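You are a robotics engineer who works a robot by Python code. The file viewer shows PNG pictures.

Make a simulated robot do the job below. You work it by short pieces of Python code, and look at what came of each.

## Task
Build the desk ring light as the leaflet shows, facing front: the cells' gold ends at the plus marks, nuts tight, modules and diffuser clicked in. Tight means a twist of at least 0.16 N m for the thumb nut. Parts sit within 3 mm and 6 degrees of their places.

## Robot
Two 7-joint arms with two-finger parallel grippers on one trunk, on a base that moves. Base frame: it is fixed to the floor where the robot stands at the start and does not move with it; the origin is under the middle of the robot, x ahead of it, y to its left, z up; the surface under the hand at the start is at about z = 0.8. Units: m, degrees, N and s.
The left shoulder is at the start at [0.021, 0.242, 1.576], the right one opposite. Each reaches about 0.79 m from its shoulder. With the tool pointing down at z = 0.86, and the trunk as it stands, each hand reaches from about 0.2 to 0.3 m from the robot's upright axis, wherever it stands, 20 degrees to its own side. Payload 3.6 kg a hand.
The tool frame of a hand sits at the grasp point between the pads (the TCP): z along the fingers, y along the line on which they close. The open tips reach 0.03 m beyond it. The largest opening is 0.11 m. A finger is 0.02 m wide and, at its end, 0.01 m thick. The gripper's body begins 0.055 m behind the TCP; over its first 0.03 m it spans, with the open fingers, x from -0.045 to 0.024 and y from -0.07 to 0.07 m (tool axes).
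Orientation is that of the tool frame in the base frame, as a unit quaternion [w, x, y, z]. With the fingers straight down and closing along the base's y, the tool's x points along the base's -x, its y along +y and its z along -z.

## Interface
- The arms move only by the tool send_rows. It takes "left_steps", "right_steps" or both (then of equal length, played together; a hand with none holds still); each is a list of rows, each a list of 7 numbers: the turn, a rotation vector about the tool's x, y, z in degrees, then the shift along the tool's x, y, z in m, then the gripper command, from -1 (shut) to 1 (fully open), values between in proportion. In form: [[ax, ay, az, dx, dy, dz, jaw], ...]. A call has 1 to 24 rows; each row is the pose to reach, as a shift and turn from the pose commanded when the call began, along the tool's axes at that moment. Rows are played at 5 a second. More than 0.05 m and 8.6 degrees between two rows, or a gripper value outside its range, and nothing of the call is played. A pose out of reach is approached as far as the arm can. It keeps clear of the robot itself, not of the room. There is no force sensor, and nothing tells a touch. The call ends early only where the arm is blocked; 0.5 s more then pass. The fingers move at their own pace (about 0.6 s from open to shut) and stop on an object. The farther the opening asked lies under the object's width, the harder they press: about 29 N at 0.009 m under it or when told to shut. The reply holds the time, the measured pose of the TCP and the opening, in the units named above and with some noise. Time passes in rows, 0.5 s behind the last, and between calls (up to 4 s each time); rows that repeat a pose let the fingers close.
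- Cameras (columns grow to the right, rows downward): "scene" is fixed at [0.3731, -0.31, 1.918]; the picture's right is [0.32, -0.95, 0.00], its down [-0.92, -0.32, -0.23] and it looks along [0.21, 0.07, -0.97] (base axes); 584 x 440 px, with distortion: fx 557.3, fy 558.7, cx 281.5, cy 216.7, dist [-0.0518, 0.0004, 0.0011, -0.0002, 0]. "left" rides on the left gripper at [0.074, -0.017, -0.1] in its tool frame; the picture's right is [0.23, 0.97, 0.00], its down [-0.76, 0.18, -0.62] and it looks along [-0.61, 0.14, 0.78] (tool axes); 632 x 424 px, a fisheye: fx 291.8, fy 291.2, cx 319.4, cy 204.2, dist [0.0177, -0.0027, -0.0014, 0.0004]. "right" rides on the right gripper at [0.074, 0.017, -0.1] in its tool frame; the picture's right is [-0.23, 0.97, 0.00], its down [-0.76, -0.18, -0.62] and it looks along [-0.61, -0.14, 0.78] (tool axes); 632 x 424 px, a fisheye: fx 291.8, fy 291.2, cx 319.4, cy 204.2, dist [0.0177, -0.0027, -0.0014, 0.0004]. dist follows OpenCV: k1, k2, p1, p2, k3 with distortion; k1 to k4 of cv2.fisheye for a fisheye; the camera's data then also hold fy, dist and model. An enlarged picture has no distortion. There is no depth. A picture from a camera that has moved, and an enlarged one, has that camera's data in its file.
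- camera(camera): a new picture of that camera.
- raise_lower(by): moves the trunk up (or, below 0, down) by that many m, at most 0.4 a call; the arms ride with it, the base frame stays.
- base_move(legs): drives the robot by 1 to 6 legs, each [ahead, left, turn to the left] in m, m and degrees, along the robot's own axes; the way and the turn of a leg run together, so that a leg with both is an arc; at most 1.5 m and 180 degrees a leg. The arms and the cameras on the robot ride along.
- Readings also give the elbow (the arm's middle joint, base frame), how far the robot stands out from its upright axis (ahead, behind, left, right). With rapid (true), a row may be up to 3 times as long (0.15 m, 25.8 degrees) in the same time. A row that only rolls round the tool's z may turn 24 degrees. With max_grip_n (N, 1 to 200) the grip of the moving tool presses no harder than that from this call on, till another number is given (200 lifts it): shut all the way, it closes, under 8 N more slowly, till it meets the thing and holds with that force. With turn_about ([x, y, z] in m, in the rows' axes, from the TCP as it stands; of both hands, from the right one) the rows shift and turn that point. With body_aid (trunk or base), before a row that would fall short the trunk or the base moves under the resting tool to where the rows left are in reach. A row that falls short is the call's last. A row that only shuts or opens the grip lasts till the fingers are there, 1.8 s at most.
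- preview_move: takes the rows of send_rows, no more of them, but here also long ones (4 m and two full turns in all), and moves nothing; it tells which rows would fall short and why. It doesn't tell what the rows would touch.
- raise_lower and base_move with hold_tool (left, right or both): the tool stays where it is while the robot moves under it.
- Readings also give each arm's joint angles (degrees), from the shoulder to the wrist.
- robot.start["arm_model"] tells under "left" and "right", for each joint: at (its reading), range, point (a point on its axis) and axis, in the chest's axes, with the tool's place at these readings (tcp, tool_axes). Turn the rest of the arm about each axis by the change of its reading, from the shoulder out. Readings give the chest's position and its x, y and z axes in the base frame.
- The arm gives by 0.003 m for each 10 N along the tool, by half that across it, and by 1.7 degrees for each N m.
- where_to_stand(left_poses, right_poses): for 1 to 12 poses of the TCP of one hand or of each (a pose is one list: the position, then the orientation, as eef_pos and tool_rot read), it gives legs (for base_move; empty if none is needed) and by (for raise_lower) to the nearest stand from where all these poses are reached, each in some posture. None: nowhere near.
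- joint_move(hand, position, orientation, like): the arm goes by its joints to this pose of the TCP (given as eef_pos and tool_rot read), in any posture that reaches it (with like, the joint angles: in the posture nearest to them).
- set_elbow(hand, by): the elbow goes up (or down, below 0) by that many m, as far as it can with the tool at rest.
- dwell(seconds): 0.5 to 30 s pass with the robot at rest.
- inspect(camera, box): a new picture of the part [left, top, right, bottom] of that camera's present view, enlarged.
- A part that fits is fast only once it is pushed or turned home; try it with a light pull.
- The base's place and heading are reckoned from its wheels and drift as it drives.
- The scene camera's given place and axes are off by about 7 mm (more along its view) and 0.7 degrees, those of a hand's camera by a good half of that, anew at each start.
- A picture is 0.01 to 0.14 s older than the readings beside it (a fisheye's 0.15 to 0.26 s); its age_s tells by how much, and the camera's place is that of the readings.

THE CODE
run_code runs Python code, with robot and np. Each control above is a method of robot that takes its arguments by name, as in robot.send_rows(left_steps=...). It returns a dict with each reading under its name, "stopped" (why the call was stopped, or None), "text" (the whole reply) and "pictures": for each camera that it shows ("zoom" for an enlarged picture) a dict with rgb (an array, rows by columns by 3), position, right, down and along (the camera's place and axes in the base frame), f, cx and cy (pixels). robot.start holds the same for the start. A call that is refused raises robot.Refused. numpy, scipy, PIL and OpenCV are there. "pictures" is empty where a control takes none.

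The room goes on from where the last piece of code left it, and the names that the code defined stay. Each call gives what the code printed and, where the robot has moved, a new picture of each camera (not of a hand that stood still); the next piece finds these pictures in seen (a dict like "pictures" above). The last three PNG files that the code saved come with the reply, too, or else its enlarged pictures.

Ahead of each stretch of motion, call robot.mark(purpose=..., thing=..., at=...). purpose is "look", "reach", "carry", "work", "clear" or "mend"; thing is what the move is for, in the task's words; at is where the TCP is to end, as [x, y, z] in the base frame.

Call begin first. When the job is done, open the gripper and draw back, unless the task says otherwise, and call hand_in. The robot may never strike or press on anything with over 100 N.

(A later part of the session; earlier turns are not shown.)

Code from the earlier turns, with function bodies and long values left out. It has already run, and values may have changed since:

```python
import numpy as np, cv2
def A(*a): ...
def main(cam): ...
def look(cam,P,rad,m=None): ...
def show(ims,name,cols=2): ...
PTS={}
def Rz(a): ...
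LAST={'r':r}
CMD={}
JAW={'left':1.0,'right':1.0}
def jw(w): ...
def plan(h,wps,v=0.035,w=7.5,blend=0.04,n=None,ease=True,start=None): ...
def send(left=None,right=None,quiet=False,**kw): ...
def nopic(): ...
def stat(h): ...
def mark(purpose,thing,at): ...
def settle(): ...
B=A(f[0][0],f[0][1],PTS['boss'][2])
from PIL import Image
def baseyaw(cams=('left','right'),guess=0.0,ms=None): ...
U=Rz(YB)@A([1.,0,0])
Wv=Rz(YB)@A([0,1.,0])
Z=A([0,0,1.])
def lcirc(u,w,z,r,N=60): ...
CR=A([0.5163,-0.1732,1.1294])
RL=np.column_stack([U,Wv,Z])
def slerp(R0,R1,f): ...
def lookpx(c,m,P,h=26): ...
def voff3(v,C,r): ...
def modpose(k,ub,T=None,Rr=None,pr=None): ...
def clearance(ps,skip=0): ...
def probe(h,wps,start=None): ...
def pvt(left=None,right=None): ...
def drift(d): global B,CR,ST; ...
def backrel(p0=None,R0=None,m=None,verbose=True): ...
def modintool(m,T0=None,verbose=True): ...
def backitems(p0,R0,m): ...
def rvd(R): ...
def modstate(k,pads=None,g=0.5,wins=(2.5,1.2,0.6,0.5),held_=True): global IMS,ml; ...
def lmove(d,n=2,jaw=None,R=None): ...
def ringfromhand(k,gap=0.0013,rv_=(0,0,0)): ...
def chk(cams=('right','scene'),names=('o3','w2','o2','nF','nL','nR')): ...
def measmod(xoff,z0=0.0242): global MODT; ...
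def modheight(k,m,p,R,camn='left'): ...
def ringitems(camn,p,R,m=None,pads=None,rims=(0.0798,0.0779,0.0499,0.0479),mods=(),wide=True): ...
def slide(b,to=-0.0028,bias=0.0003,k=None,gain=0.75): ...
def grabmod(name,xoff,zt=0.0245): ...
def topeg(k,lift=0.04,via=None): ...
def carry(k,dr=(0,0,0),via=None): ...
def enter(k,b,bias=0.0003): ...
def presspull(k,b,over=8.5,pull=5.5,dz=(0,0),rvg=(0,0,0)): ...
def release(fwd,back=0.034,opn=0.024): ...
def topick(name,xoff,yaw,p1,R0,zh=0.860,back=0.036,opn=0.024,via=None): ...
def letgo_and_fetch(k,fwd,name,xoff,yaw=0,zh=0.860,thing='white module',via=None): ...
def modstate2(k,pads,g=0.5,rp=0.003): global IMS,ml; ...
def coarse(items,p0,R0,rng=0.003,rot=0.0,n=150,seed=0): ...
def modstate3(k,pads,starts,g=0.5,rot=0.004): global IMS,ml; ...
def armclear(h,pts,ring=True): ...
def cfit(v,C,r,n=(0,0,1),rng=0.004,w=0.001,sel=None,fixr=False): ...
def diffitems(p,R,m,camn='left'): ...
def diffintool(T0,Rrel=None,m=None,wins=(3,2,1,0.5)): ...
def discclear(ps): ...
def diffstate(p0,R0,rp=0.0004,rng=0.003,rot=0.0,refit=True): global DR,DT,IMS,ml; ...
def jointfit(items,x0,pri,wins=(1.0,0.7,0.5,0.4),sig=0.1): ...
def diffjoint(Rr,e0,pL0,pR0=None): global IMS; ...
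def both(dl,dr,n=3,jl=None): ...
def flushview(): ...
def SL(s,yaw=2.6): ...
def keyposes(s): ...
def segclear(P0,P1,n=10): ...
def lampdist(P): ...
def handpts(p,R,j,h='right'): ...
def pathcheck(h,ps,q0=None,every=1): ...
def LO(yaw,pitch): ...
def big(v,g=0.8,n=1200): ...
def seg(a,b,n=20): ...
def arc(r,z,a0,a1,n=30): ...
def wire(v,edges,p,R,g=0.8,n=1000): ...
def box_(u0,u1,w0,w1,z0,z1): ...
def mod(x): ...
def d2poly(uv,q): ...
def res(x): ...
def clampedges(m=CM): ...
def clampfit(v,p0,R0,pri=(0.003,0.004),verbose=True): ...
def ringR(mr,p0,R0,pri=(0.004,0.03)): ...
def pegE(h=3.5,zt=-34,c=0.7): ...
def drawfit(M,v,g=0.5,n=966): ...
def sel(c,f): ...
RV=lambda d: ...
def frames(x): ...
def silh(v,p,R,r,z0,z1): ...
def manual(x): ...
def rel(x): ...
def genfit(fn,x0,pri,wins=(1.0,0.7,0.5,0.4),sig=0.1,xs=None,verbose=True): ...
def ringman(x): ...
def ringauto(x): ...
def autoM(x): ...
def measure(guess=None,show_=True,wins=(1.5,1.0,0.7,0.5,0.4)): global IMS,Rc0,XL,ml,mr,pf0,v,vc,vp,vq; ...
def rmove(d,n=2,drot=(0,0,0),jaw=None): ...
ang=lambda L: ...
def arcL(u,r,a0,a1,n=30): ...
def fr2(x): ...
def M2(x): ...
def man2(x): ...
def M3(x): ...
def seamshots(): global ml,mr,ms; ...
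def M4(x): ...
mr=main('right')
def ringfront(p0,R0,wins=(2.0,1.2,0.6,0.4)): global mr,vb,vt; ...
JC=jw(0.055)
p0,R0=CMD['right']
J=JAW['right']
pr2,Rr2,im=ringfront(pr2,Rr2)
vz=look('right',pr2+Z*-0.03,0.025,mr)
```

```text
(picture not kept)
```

```python
p0,R0=CMD['right']; J=JAW['right']; JO=jw(0.0655)
send(right=[(p0+RL@A(d)*1e-3,R0,J) for d in [(0,-0.1,-2.2),(0,-0.2,-4.4),(0,-0.2,-6.4),(0,-0.2,-6.4)]],quiet=True); stat('right')
mr=main('right'); vz0=look('right',pr2+Z*-0.03,0.025,mr)
mark('clear','phone clamp',[0.42,-0.30,1.15])
p0,R0=CMD['right']
send(right=[(p0+Z*0.001,R0,J),(p0+Z*0.001,R0,JO)],quiet=True); settle(); stat('right'); stat('left')
pr2,Rr2,im=ringfront(pr2,Rr2)
vz=look('right',pr2+Z*-0.03,0.025,mr)
show([big(vz0,0.6,966),im,big(vz,0.6,966),big(look('scene',CR+Z*0.05,0.09),0.6,966)],'z',2); nopic()
```

```text
right t 688.0 at [ 0.4898 -0.1711  1.1247] err [2.3 0.  0.8] [ 0.64  0.18 -0.07] open 0.0609 q [76.5, 10.5, -102.1, 112.2, 24.6, -128.2, -36.9] elb [0.3437, -0.4643, 1.1701]
right t 689.9 at [ 0.4896 -0.1733  1.1243] err [ 2.1 -2.2 -0.6] [ 0.53  0.27 -0.16] open 0.065 q [76.5, 10.6, -102.0, 112.3, 24.7, -128.2, -37.0] elb [0.3437, -0.4643, 1.1701]
left t 689.9 at [ 0.511  -0.0827  1.1264] err [-1.4 -2.4 -1. ] [0.08 0.09 0.21] open 0.0284 q [46.4, 38.6, -41.3, 87.1, -61.5, 68.0, 82.5] elb [0.2435, 0.229, 1.0986]
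sb:92%/0.02 sb2:100%/0.01 sl:92%/-0.01 sr:58%/0.06 bl:71%/-0.01 br:92%/0.00 df:93%/0.00
ring [ 2.59  0.72 -2.12 -0.3  -0.02  0.06] TCP in ring [-30.89   0.49  -3.01] turn [ 0.51 -0.16 -0.43]
at 692 s; pictures: scene, right, left, z.png, x.png
```

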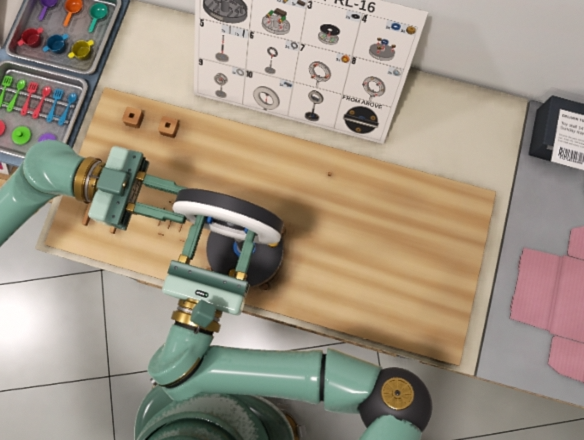

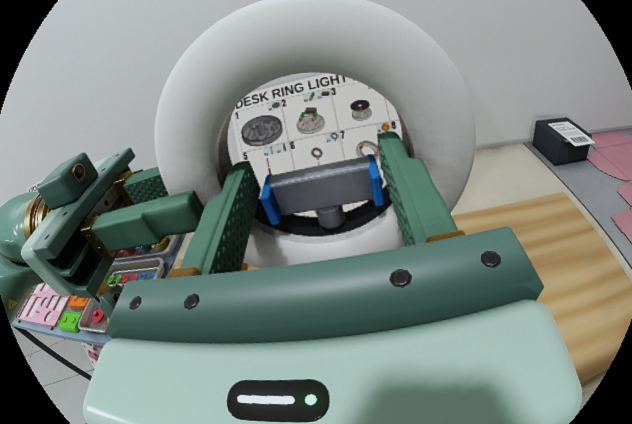

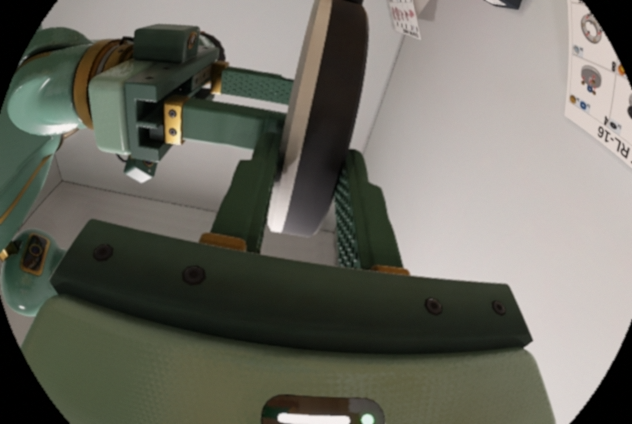

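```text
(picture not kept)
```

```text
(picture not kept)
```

```python
p0,R0=CMD['right']; J=JAW['right']; pl,Rl=CMD['left']
mark('clear','diffuser',[0.50,-0.01,1.128])
psR=[(p0+RL@A([-0.001,-0.0002,0.003]),R0,J),(p0+RL@A([-0.003,-0.0003,0.007]),R0,J),(p0+RL@A([-0.005,-0.0003,0.008]),R0,J),(p0+RL@A([-0.006,-0.0003,0.008]),R0,J),(p0+RL@A([-0.006,-0.0003,0.008]),R0,jw(0.054))]
psL=[(pl,Rl,-1)]*4+[(pl,Rl,jw(0.046))]
send(psL,psR,quiet=True); settle(); settle(); stat('right'); stat('left')
pr2,Rr2,im=ringfront(pr2,Rr2)
ml=main('left'); ms=main('scene')
z2=look('right',pr2+RL@A([-0.008,0,-0.048]),0.02,mr); z1=look('right',pr2+RL@A([-0.010,0,0.079]),0.014,mr); z4=look('left',CR+RL@A([-0.006,0.05,0.062]),0.018,ml); z5=look('left',CR+RL@A([-0.006,0.075,-0.026]),0.016,ml); z6=look('scene',CR+Z*0.05,0.09,ms)
show([np.array(Image.fromarray(im).resize((640,640)))]+[big(z,g,640) for z,g in ((z1,0.5),(z2,0.5),(z4,0.6),(z5,0.5),(z6,0.6))],'z',3); nopic()
```

```text
right t 694.8 at [ 0.4834 -0.1735  1.1329] err [ 1.9 -1.8  0. ] [ 0.51  0.35 -0.1 ] open 0.054 q [76.1, 10.9, -100.6, 114.2, 25.5, -129.9, -37.9] elb [0.3442, -0.4654, 1.1709]
left t 694.8 at [ 0.5111 -0.0829  1.1266] err [-1.4 -2.6 -0.8] [0.07 0.12 0.21] open 0.0465 q [46.4, 38.6, -41.3, 87.0, -61.5, 68.0, 82.5] elb [0.2427, 0.2302, 1.097]
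sb:100%/-0.01 sb2:100%/0.01 sl:100%/0.01 sr:41%/0.03 bl:57%/-0.00 br:78%/-0.01 df:76%/-0.01
ring [ 1.98  1.27 -1.67 -0.3  -0.01  0.16] TCP in ring [-36.5    0.05   5.2 ] turn [ 0.49 -0.1  -0.48]
at 695 s; pictures: scene, right, left, z.png, x.png
```

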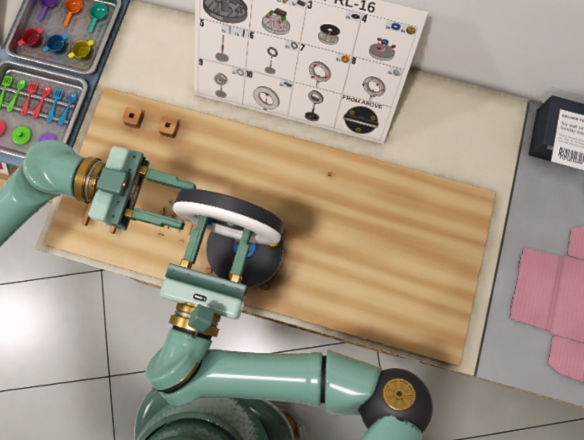

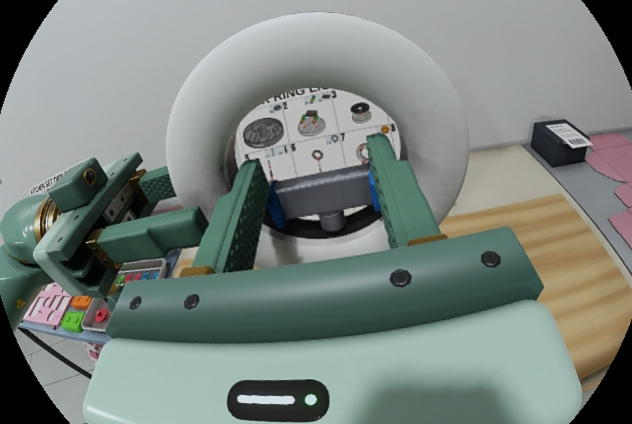

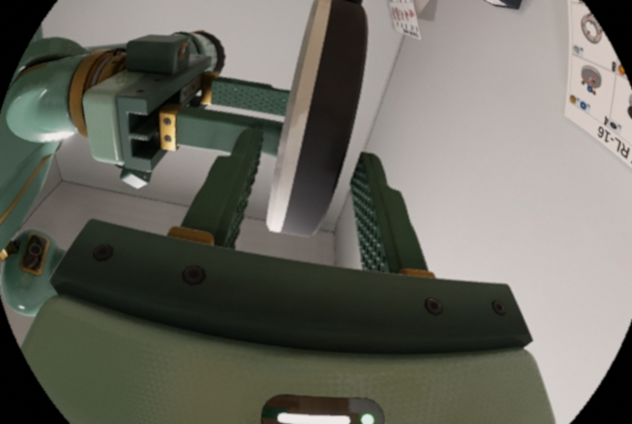

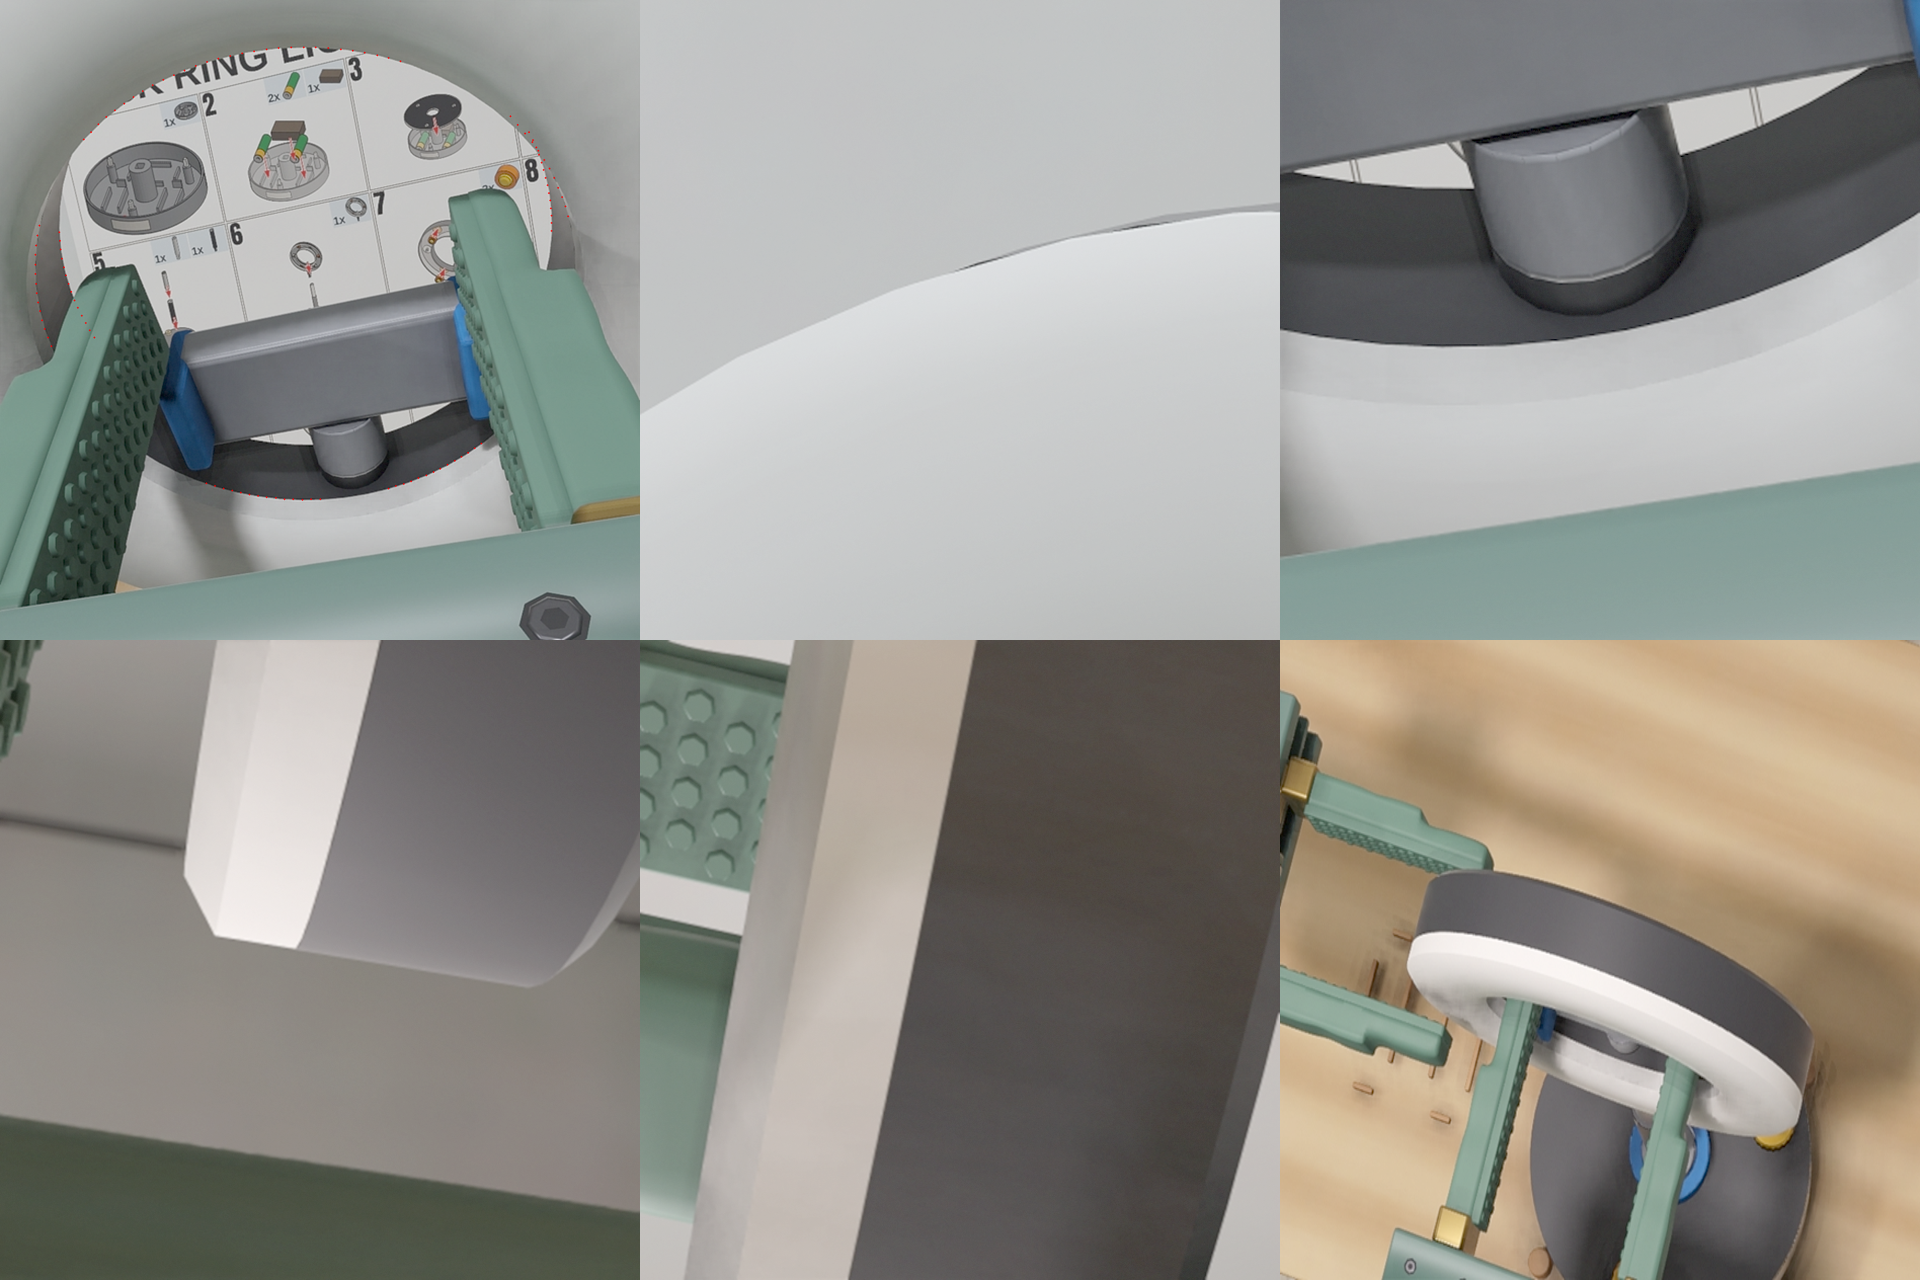

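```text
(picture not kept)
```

```python
LAST['r']=robot.dwell(seconds=10)
p0,R0=CMD['right']; J=JAW['right']; pl,Rl=CMD['left']; JL=JAW['left']
psR=plan('right',[(p0-U*0.042+Z*0.003,R0,J),(A([0.437,-0.27,1.135]),SL(8),J),(A([0.46,-0.39,1.12]),SL(18,8),1)],blend=0.015,v=0.03)
psL=plan('left',[(pl+Wv*0.04,Rl,JL),(pl+Wv*0.125-U*0.01,Rl,1)],blend=0.015,n=len(psR))
pathcheck('right',psR); pathcheck('left',psL); print([round((j+1)/2*0.11,3) for _,_,j in psR],[round((j+1)/2*0.11,3) for _,_,j in psL]); print(pvt(psL,psR))
mr=main('right'); ml=main('left')
z2=look('right',pr2+RL@A([-0.008,0,-0.048]),0.02,mr); z4=look('left',CR+RL@A([-0.006,0.05,0.062]),0.018,ml)
show([big(z,g,800) for z,g in ((z2,0.5),(z4,0.6))],'z',2); nopic()
```

```text
0 [ 0.472 -0.172  1.134] fing 5 body 84 wrist 136 fore 203 [75, 11, -100, 115, 25, -132, -38] [ 0.34 -0.46  1.16] 0.0
1 [ 0.448 -0.174  1.135] fing 24 body 108 wrist 159 fore 220 [71, 10, -99, 120, 26, -138, -38] [ 0.33 -0.46  1.15] 0.0
2 [ 0.439 -0.193  1.136] fing 34 body 118 wrist 166 fore 232 [70, 14, -98, 124, 27, -140, -38] [ 0.33 -0.48  1.14] 0.0
3 [ 0.438 -0.221  1.135] fing 35 body 119 wrist 166 fore 241 [71, 19, -97, 129, 29, -139, -39] [ 0.33 -0.51  1.15] 0.0
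4 [ 0.438 -0.249  1.135] fing 37 body 120 wrist 167 fore 250 [72, 25, -97, 134, 30, -137, -39] [ 0.32 -0.54  1.16] 0.0
5 [ 0.438 -0.276  1.134] fing 37 body 119 wrist 168 fore 256 [74, 31, -98, 138, 31, -132, -40] [ 0.31 -0.57  1.17] 0.0
6 [ 0.443 -0.303  1.131] fing 34 body 116 wrist 170 fore 257 [79, 38, -101, 140, 30, -123, -42] [ 0.3 -0.6  1.2] 0.0
7 [ 0.448 -0.33   1.128] fing 38 body 113 wrist 176 fore 257 [83, 44, -105, 141, 27, -113, -45] [ 0.29 -0.63  1.22] 4.0
8 [ 0.454 -0.356  1.124] fing 50 body 114 wrist 187 fore 260 [87, 51, -108, 141, 23, -101, -49] [ 0.26 -0.66  1.24] 7.7
9 [ 0.458 -0.381  1.121] fing 66 body 122 wrist 200 fore 269 [90, 57, -111, 141, 21, -90, -54] [ 0.24 -0.68  1.25] 7.3
10 [ 0.46 -0.39  1.12] fing 72 body 125 wrist 205 fore 274 [91, 60, -111, 141, 20, -86, -56] [ 0.23 -0.69  1.25] 6.2
0 [ 0.512 -0.076  1.127] fing 8 body 73 wrist 117 fore 207 [47, 39, -41, 86, -61, 69, 82] [0.24 0.23 1.1 ] 0.1
1 [ 0.512 -0.064  1.127] fing 8 body 85 wrist 130 fore 220 [46, 40, -41, 86, -61, 71, 80] [0.24 0.24 1.1 ] 0.0
2 [ 0.511 -0.051  1.127] fing 16 body 98 wrist 143 fore 233 [46, 41, -40, 86, -60, 73, 79] [0.23 0.24 1.1 ] 0.0
3 [ 0.51  -0.037  1.127] fing 28 body 111 wrist 156 fore 246 [46, 43, -39, 85, -60, 74, 78] [0.23 0.25 1.11] 0.0
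4 [ 0.508 -0.024  1.127] fing 42 body 124 wrist 169 fore 259 [45, 44, -39, 85, -59, 76, 76] [0.23 0.26 1.11] 0.0
5 [ 0.506 -0.011  1.127] fing 56 body 137 wrist 182 fore 272 [45, 46, -38, 84, -59, 78, 75] [0.22 0.26 1.11] 0.0
6 [0.504 0.002 1.127] fing 69 body 150 wrist 195 fore 285 [44, 47, -38, 84, -58, 80, 74] [0.22 0.27 1.11] 0.0
7 [0.502 0.015 1.127] fing 83 body 164 wrist 208 fore 298 [44, 48, -37, 83, -58, 82, 72] [0.21 0.27 1.12] 0.0
8 [0.499 0.028 1.127] fing 96 body 177 wrist 222 fore 312 [43, 50, -37, 82, -57, 84, 71] [0.21 0.28 1.12] 0.0
9 [0.498 0.04  1.127] fing 109 body 189 wrist 234 fore 324 [43, 51, -36, 82, -57, 86, 69] [0.2  0.28 1.12] 0.0
10 [0.497 0.044 1.127] fing 113 body 193 wrist 238 fore 328 [43, 51, -36, 81, -57, 86, 69] [0.2  0.28 1.12] 0.0
[0.054, 0.054, 0.054, 0.054, 0.054, 0.057, 0.069, 0.082, 0.094, 0.106, 0.11] [0.046, 0.046, 0.046, 0.05, 0.058, 0.068, 0.078, 0.088, 0.098, 0.107, 0.11]
every row is in reach
at 705 s; pictures: scene, left, z.png, x.png
```

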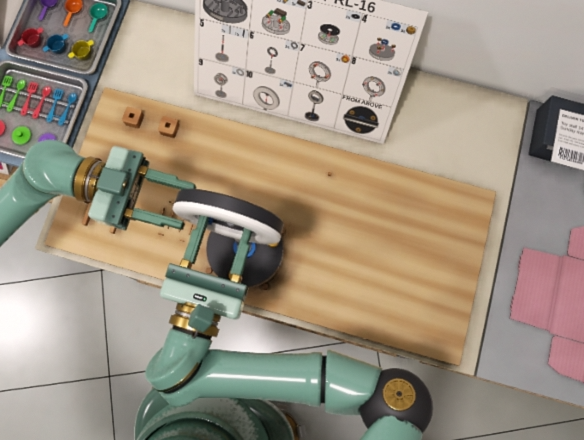

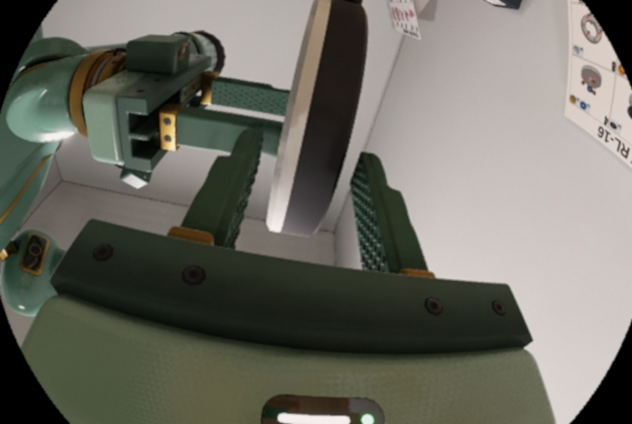

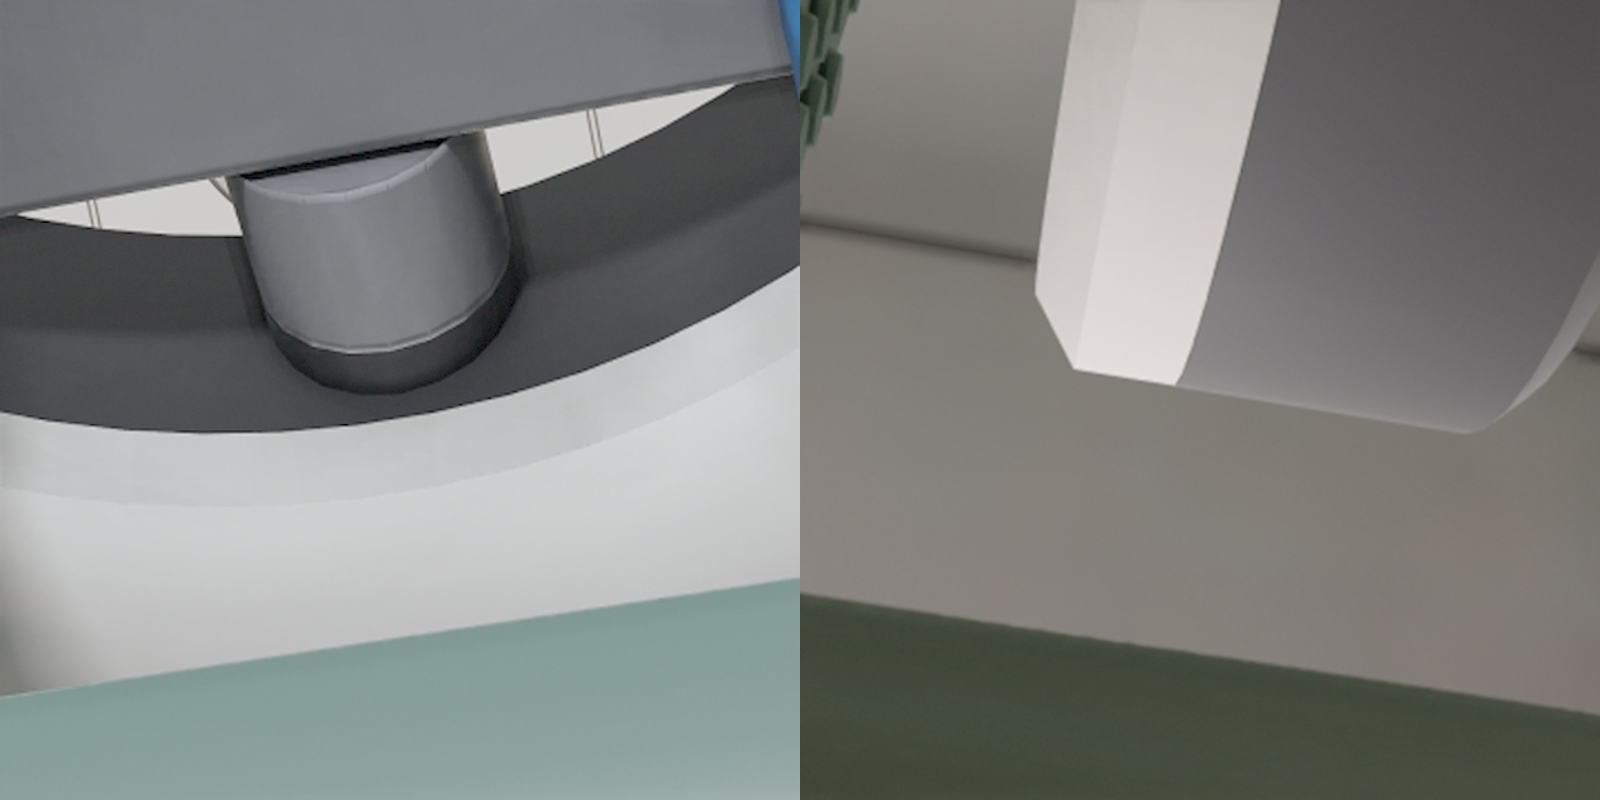

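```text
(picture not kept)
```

```python
psR=plan('right',[(p0-U*0.042+Z*0.003,R0,J),(A([0.437,-0.27,1.10]),SL(6),J),(A([0.455,-0.385,1.035]),SL(14,12),1)],blend=0.015,v=0.03)
psL=plan('left',[(pl+Wv*0.04,Rl,JL),(pl+Wv*0.125-U*0.01,Rl,1)],blend=0.015,n=len(psR))
pathcheck('right',psR); t_=pvt(psL,psR); print(t_)
assert 'every row' in t_ and min(lampdist(np.vstack(handpts(*x))).min() for x in psR[2:])>0.025
mark('clear','desk ring light',[0.455,-0.385,1.035])
send(psL,psR); settle(); stat('left'); stat('right')
```

```text
0 [ 0.472 -0.172  1.134] fing 5 body 85 wrist 137 fore 204 [75, 11, -100, 116, 25, -133, -38] [ 0.34 -0.46  1.16] 0.0
1 [ 0.446 -0.175  1.135] fing 26 body 110 wrist 161 fore 221 [71, 10, -99, 120, 26, -139, -38] [ 0.33 -0.46  1.14] 0.0
2 [ 0.439 -0.196  1.128] fing 34 body 118 wrist 166 fore 233 [70, 14, -99, 124, 26, -139, -38] [ 0.33 -0.48  1.14] 0.0
3 [ 0.438 -0.223  1.117] fing 35 body 120 wrist 166 fore 242 [70, 20, -101, 128, 25, -137, -37] [ 0.32 -0.51  1.14] 0.0
4 [ 0.438 -0.251  1.107] fing 37 body 121 wrist 167 fore 251 [71, 25, -103, 131, 25, -135, -36] [ 0.32 -0.54  1.15] 0.0
5 [ 0.438 -0.278  1.096] fing 38 body 121 wrist 169 fore 257 [74, 31, -107, 134, 23, -129, -35] [ 0.31 -0.57  1.17] 0.0
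6 [ 0.442 -0.303  1.081] fing 38 body 119 wrist 173 fore 260 [78, 36, -113, 135, 18, -121, -35] [ 0.3  -0.59  1.19] 0.0
7 [ 0.446 -0.328  1.067] fing 49 body 119 wrist 182 fore 265 [83, 41, -120, 135, 12, -111, -35] [ 0.29 -0.62  1.21] 0.0
8 [ 0.45  -0.353  1.053] fing 67 body 124 wrist 196 fore 274 [87, 46, -127, 135, 6, -101, -35] [ 0.28 -0.64  1.23] 0.0
9 [ 0.454 -0.377  1.04 ] fing 87 body 134 wrist 211 fore 285 [91, 50, -132, 133, -1, -92, -35] [ 0.27 -0.66  1.24] 0.0
10 [ 0.455 -0.385  1.035] fing 94 body 139 wrist 217 fore 289 [92, 51, -134, 133, -3, -89, -35] [ 0.26 -0.66  1.24] 0.0
every row is in reach
left t 707.5 at [0.4958 0.0409 1.1257] err [-1.  -3.1 -1.7] [-0.22  0.05  0.15] open 0.1104 q [42.0, 50.7, -35.1, 81.9, -57.5, 85.9, 69.3] elb [0.2038, 0.2803, 1.1194]
right t 707.5 at [ 0.4529 -0.3862  1.0343] err [-2.1 -1.2 -0.7] [ 0.13  0.41 -0.08] open 0.11 q [87.1, 54.4, -128.0, 133.1, -4.3, -85.6, -40.7] elb [0.2437, -0.6746, 1.2278]
left t 708.0 at [0.4958 0.0405 1.1259] err [-1.  -3.6 -1.5] [-0.22  0.04  0.11] open 0.1104 q [42.0, 50.7, -35.1, 81.9, -57.5, 85.9, 69.3] elb [0.2038, 0.2803, 1.1194]
right t 708.0 at [ 0.4529 -0.386   1.0345] err [-2.1 -1.  -0.5] [ 0.12  0.4  -0.12] open 0.11 q [87.1, 54.4, -128.0, 133.1, -4.2, -85.8, -40.7] elb [0.2437, -0.6746, 1.2278]
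at 708 s; pictures: scene, right, left
```

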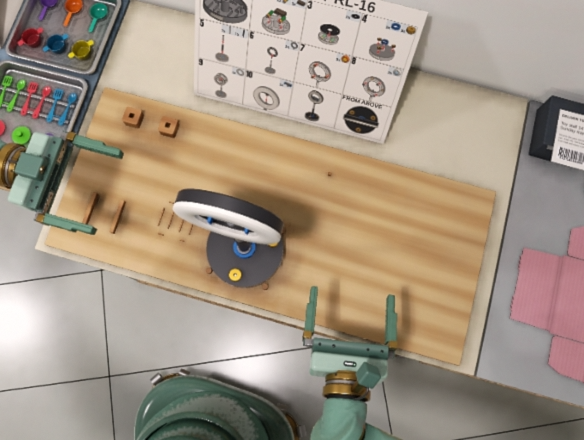

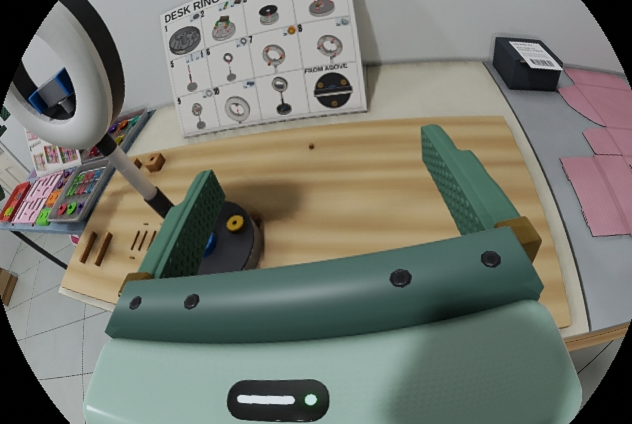

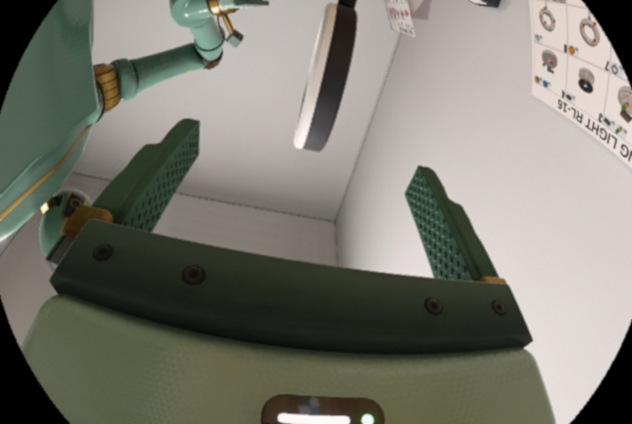

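```python
ms=main('scene'); mr=main('right'); ml=main('left'); print('B',B,'CR',CR)
try: baseyaw(('scene',),1.3)
except Exception as ex: print(ex)
chk(('scene','right'))
vs=look('scene',CR+Z*0.02,0.095,ms); vr=look('right',CR+Z*-0.02,0.07,mr); vl=look('left',CR+Z*0.0,0.085,ml)
def M6(x):
    pr_=CR+RL@x[:3]*1e-3; Rr=RL@RV(x[3:6]); M=[]
    def add(nm,vv,e_,o=np.zeros(3)): M.append((nm,vv,pr_+o+e_[0]@Rr.T,e_[1]@Rr.T))
    add('s_of',vs,arcL(-10,79.9,25,155,60)); add('s_ob',vs,arcL(8.0,79.9,25,155,60)); add('s_if',vs,arcL(-10,48,225,315,30))
    add('l_of',vl,arcL(-10,79.9,-60,45),x[6:9]*1e-3); add('r_of',vr,arcL(-10,79.9,160,230),x[9:12]*1e-3)
    return M
x6=genfit(M6,A([1.5,1,-1,0,0,0, 1.5,0,1, 0,0,0.]),A([3,3,1,0.5,1,2, 2,2,2, 2,2,2]),wins=(2.5,1.5,0.8,0.5)); print(np.round(x6,2))
ims=[drawfit(M6(x6),vs,0.7,640),big(look('scene',A([B[0],B[1],0.85]),0.095,ms),0.7,640),big(vr,0.6,640)]
for z_ in (1.03,0.945): ims.append(big(look('right',A([CR[0],CR[1],z_]),0.03,mr),0.55,640))
ims.append(big(look('right',A([CR[0]+0.01,CR[1]-0.03,0.85]),0.06,mr),0.55,640))
ims[0]=np.array(Image.fromarray(ims[0]).resize((640,640)))
show(ims,'z',3); nopic()
```

```text
B [ 0.5179 -0.1734  0.8594] CR [ 0.5179 -0.1732  1.1294]
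scene too few
scene | nF [1.6 2.7]
right | nR [-0.8  0.9]
s_of:100%/-0.02 s_ob:65%/-0.02 s_if:80%/-0.00 l_of:100%/-0.02 r_of:100%/-0.00
[ 1.16  1.54 -0.68 -0.   -0.14  0.02  1.04 -0.92  1.11 -0.22  0.08  0.  ]
at 708 s; pictures: z.png, x.png
```

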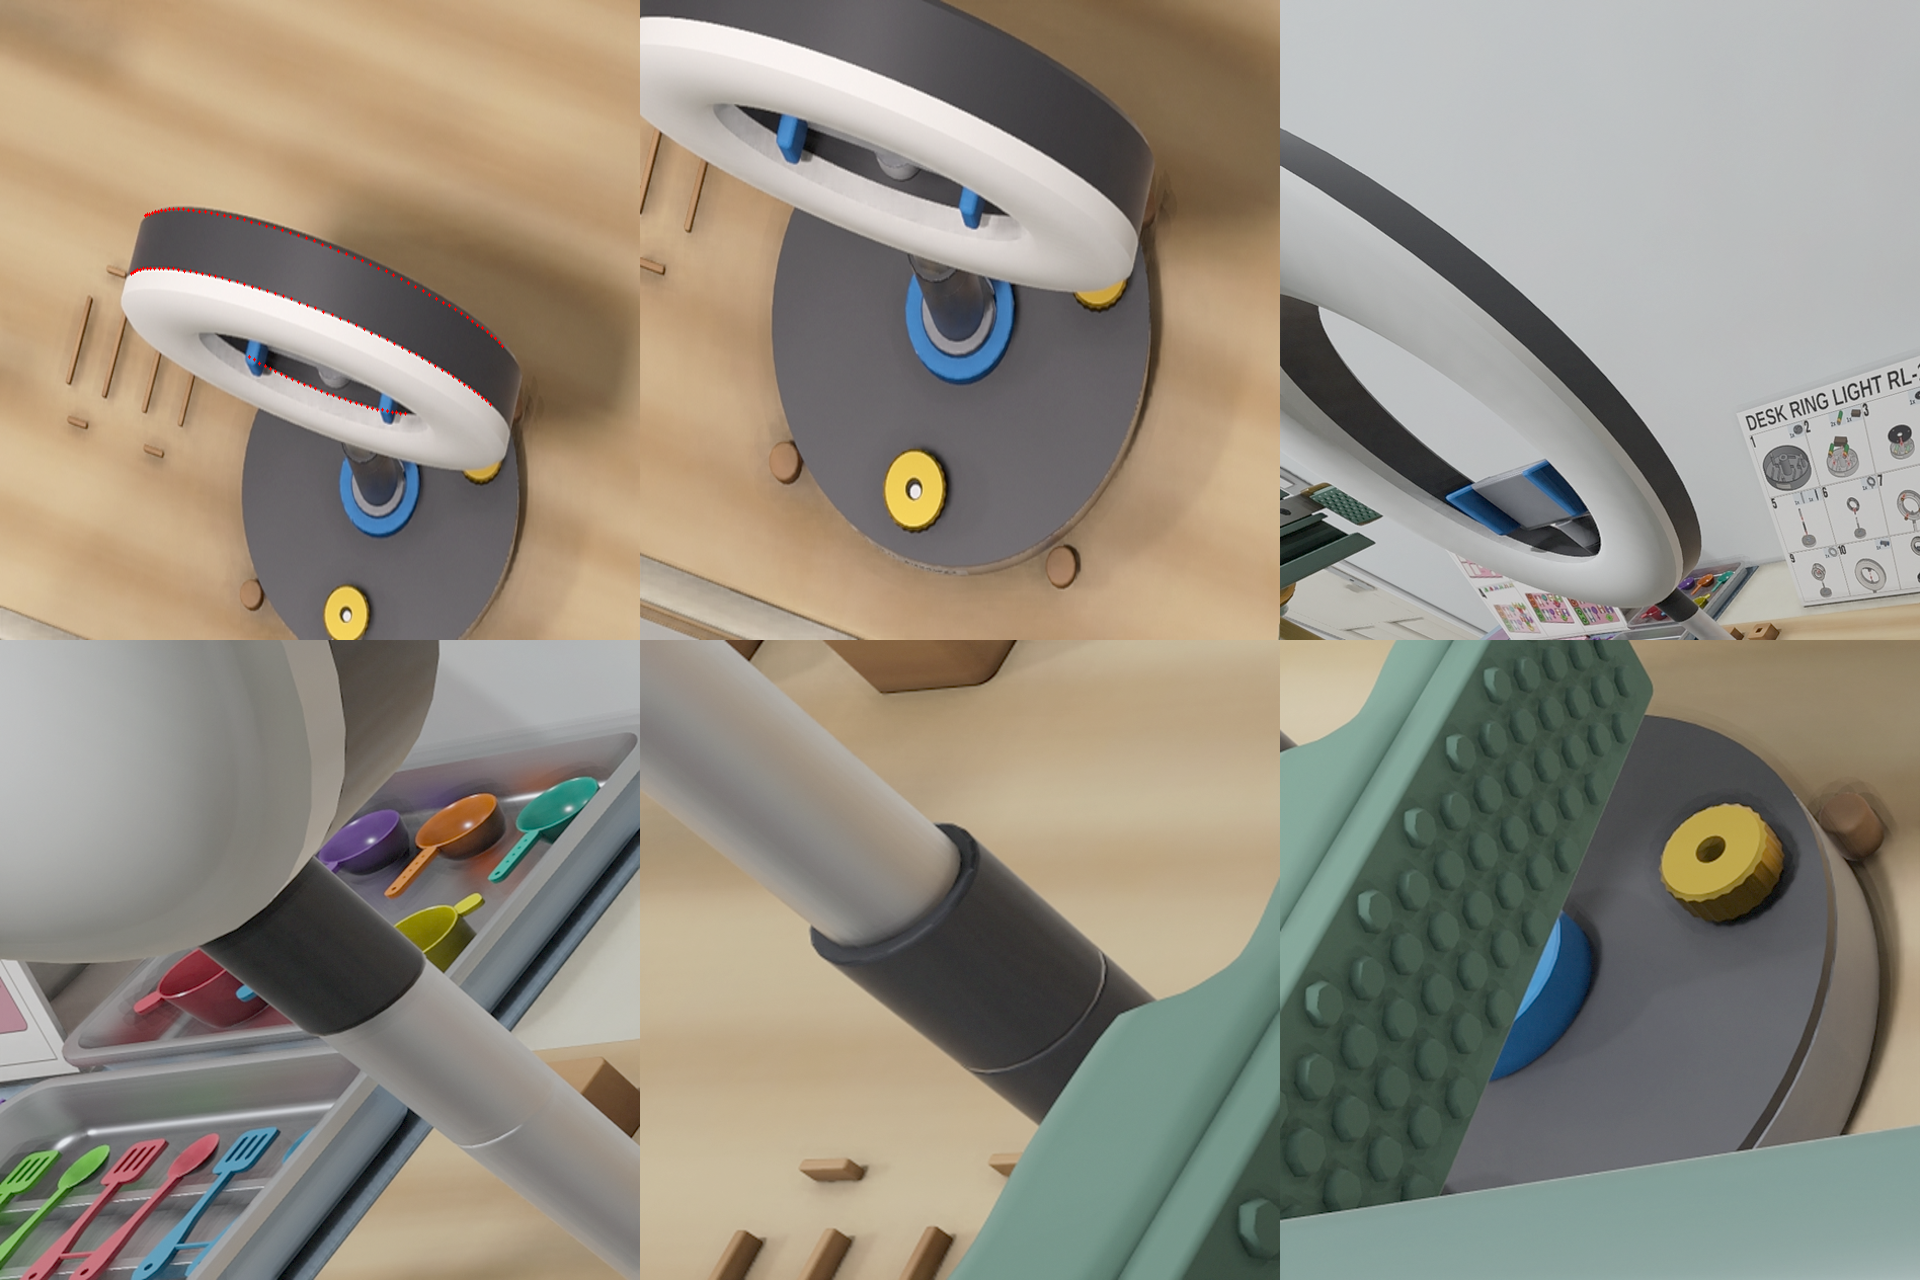

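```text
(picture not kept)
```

```python
vb_=look('scene',A([B[0],B[1],0.84]),0.1,ms); k=vb_['rgb'].shape[1]
print({n:np.round(PTS[n],4).tolist() for n in PTS})
def hc(C,r,a0=0,a1=360,n=40):
    e_=arc(r,0,a0,a1,n); return C+e_[0],e_[1]
vn=look('scene',A([B[0]-0.056,B[1],0.8571]),0.016,ms)
pins=[A([B[0],B[1],0.824])+Rz(2.6+a)@A([0.0815,0,0]) for a in (135,225)]; vps=[look('scene',p_,0.014,ms) for p_ in pins]
def M7(x):
    return [('cover',vb_,*hc(A([B[0]+x[0]*1e-3,B[1]+x[1]*1e-3,0.847]),x[2],95,275,80)),('nut',vn,*hc(A([B[0]-0.056+x[3]*1e-3,B[1]+x[4]*1e-3,0.8571]),3.38))]
x7=genfit(M7,A([1.5,1,75,1.5,0]),A([3,3,2,3,3]),wins=(3,1.5,0.8,0.5)); print(np.round(x7,2),'base yaw',round(np.degrees(np.arctan2(x7[1]-x7[4],56+x7[0]-x7[3])),2),'ring - base',np.round((CR+RL@x6[:3]*1e-3)[:2]*1e3-(B[:2]*1e3+x7[:2]),1))
show([drawfit(M7(x7),vb_,0.7,900),big(look('scene',A([0.65,-0.2,0.82]),0.42,ms),0.9,900)],'z',2); nopic()
```

```text
{'plusL': [0.4746, -0.1616, 0.818], 'plusR': [0.4761, -0.1976, 0.818], 'fing': [0.0098, 0.0011, 0.03], 'boss': [0.5179, -0.1734, 0.8594], 'diffO': [0.6836, -0.0843, 0.8235], 'o1': [0.459, -0.0058, 0.8223], 'o2': [0.5609, 0.2086, 0.8223], 'o3': [0.4565, -0.0626, 0.8223], 'w1': [0.5502, 0.0694, 0.8223], 'silv': [0.7129, 0.066, 0.9064], 'pa': [0.6185, -0.4873, 0.817], 'pb': [0.6534, -0.5407, 0.817], 'pc': [0.6246, -0.5979, 0.817], 'pd': [0.5607, -0.6013, 0.817], 'pe': [0.5258, -0.5478, 0.817], 'pf': [0.5546, -0.4908, 0.817], 'w3': [0.4772, 0.1701, 0.8223], 'w2': [0.602, 0.0241, 0.8223], 'boss0': [0.5213, -0.1775, 0.8591], 'sF': [0.4632, -0.1588, 0.8499], 'sL': [0.5562, -0.1314, 0.8499], 'sR': [0.5334, -0.2257, 0.8499], 'cov': [0.5179, -0.1734, 0.8439], 'col': [0.5183, -0.1734, 0.8569], 'nR': [0.5481, -0.2206, 0.8571], 'nL': [0.5437, -0.1237, 0.8571], 'nF':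 [0.462, -0.1759, 0.8571], 'blk': [0.7094, 0.1458, 0.9364]}
cover:83%/0.00 nut:92%/-0.06
[ 1.87  0.5  75.72  1.66  0.19] base yaw 0.32 ring - base [-0.8  1.3]
at 708 s; pictures: z.png, x.png
```

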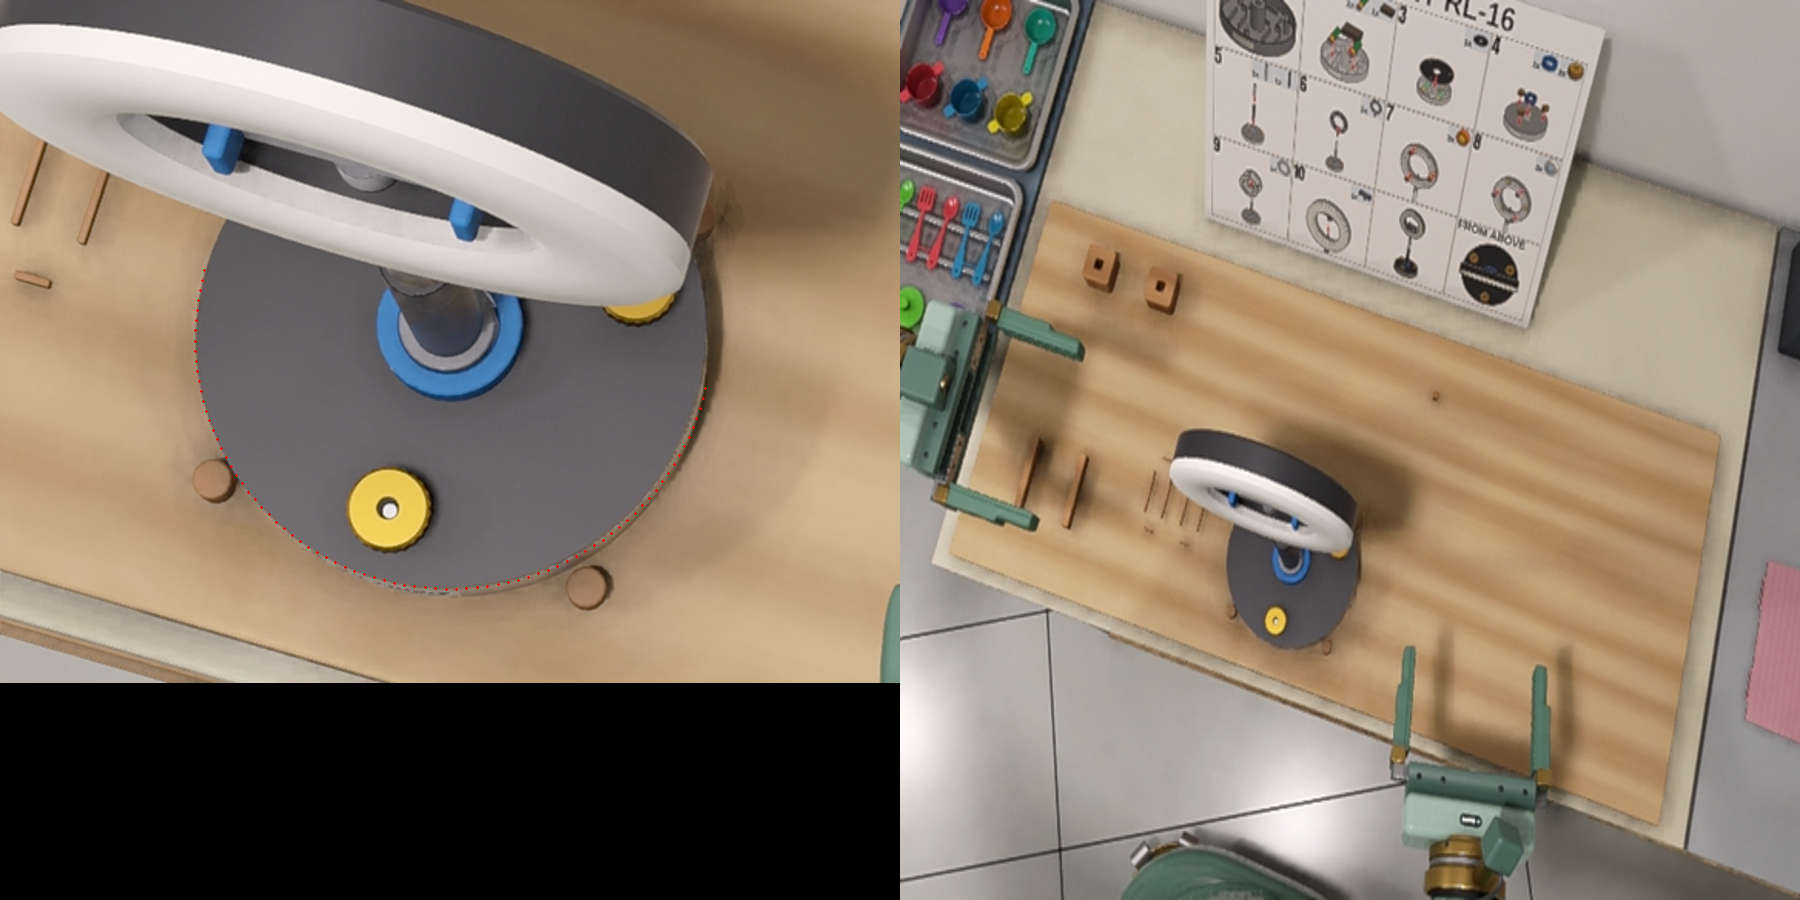

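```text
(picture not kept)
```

Request:
hand_in()

```text
Handed in.
```

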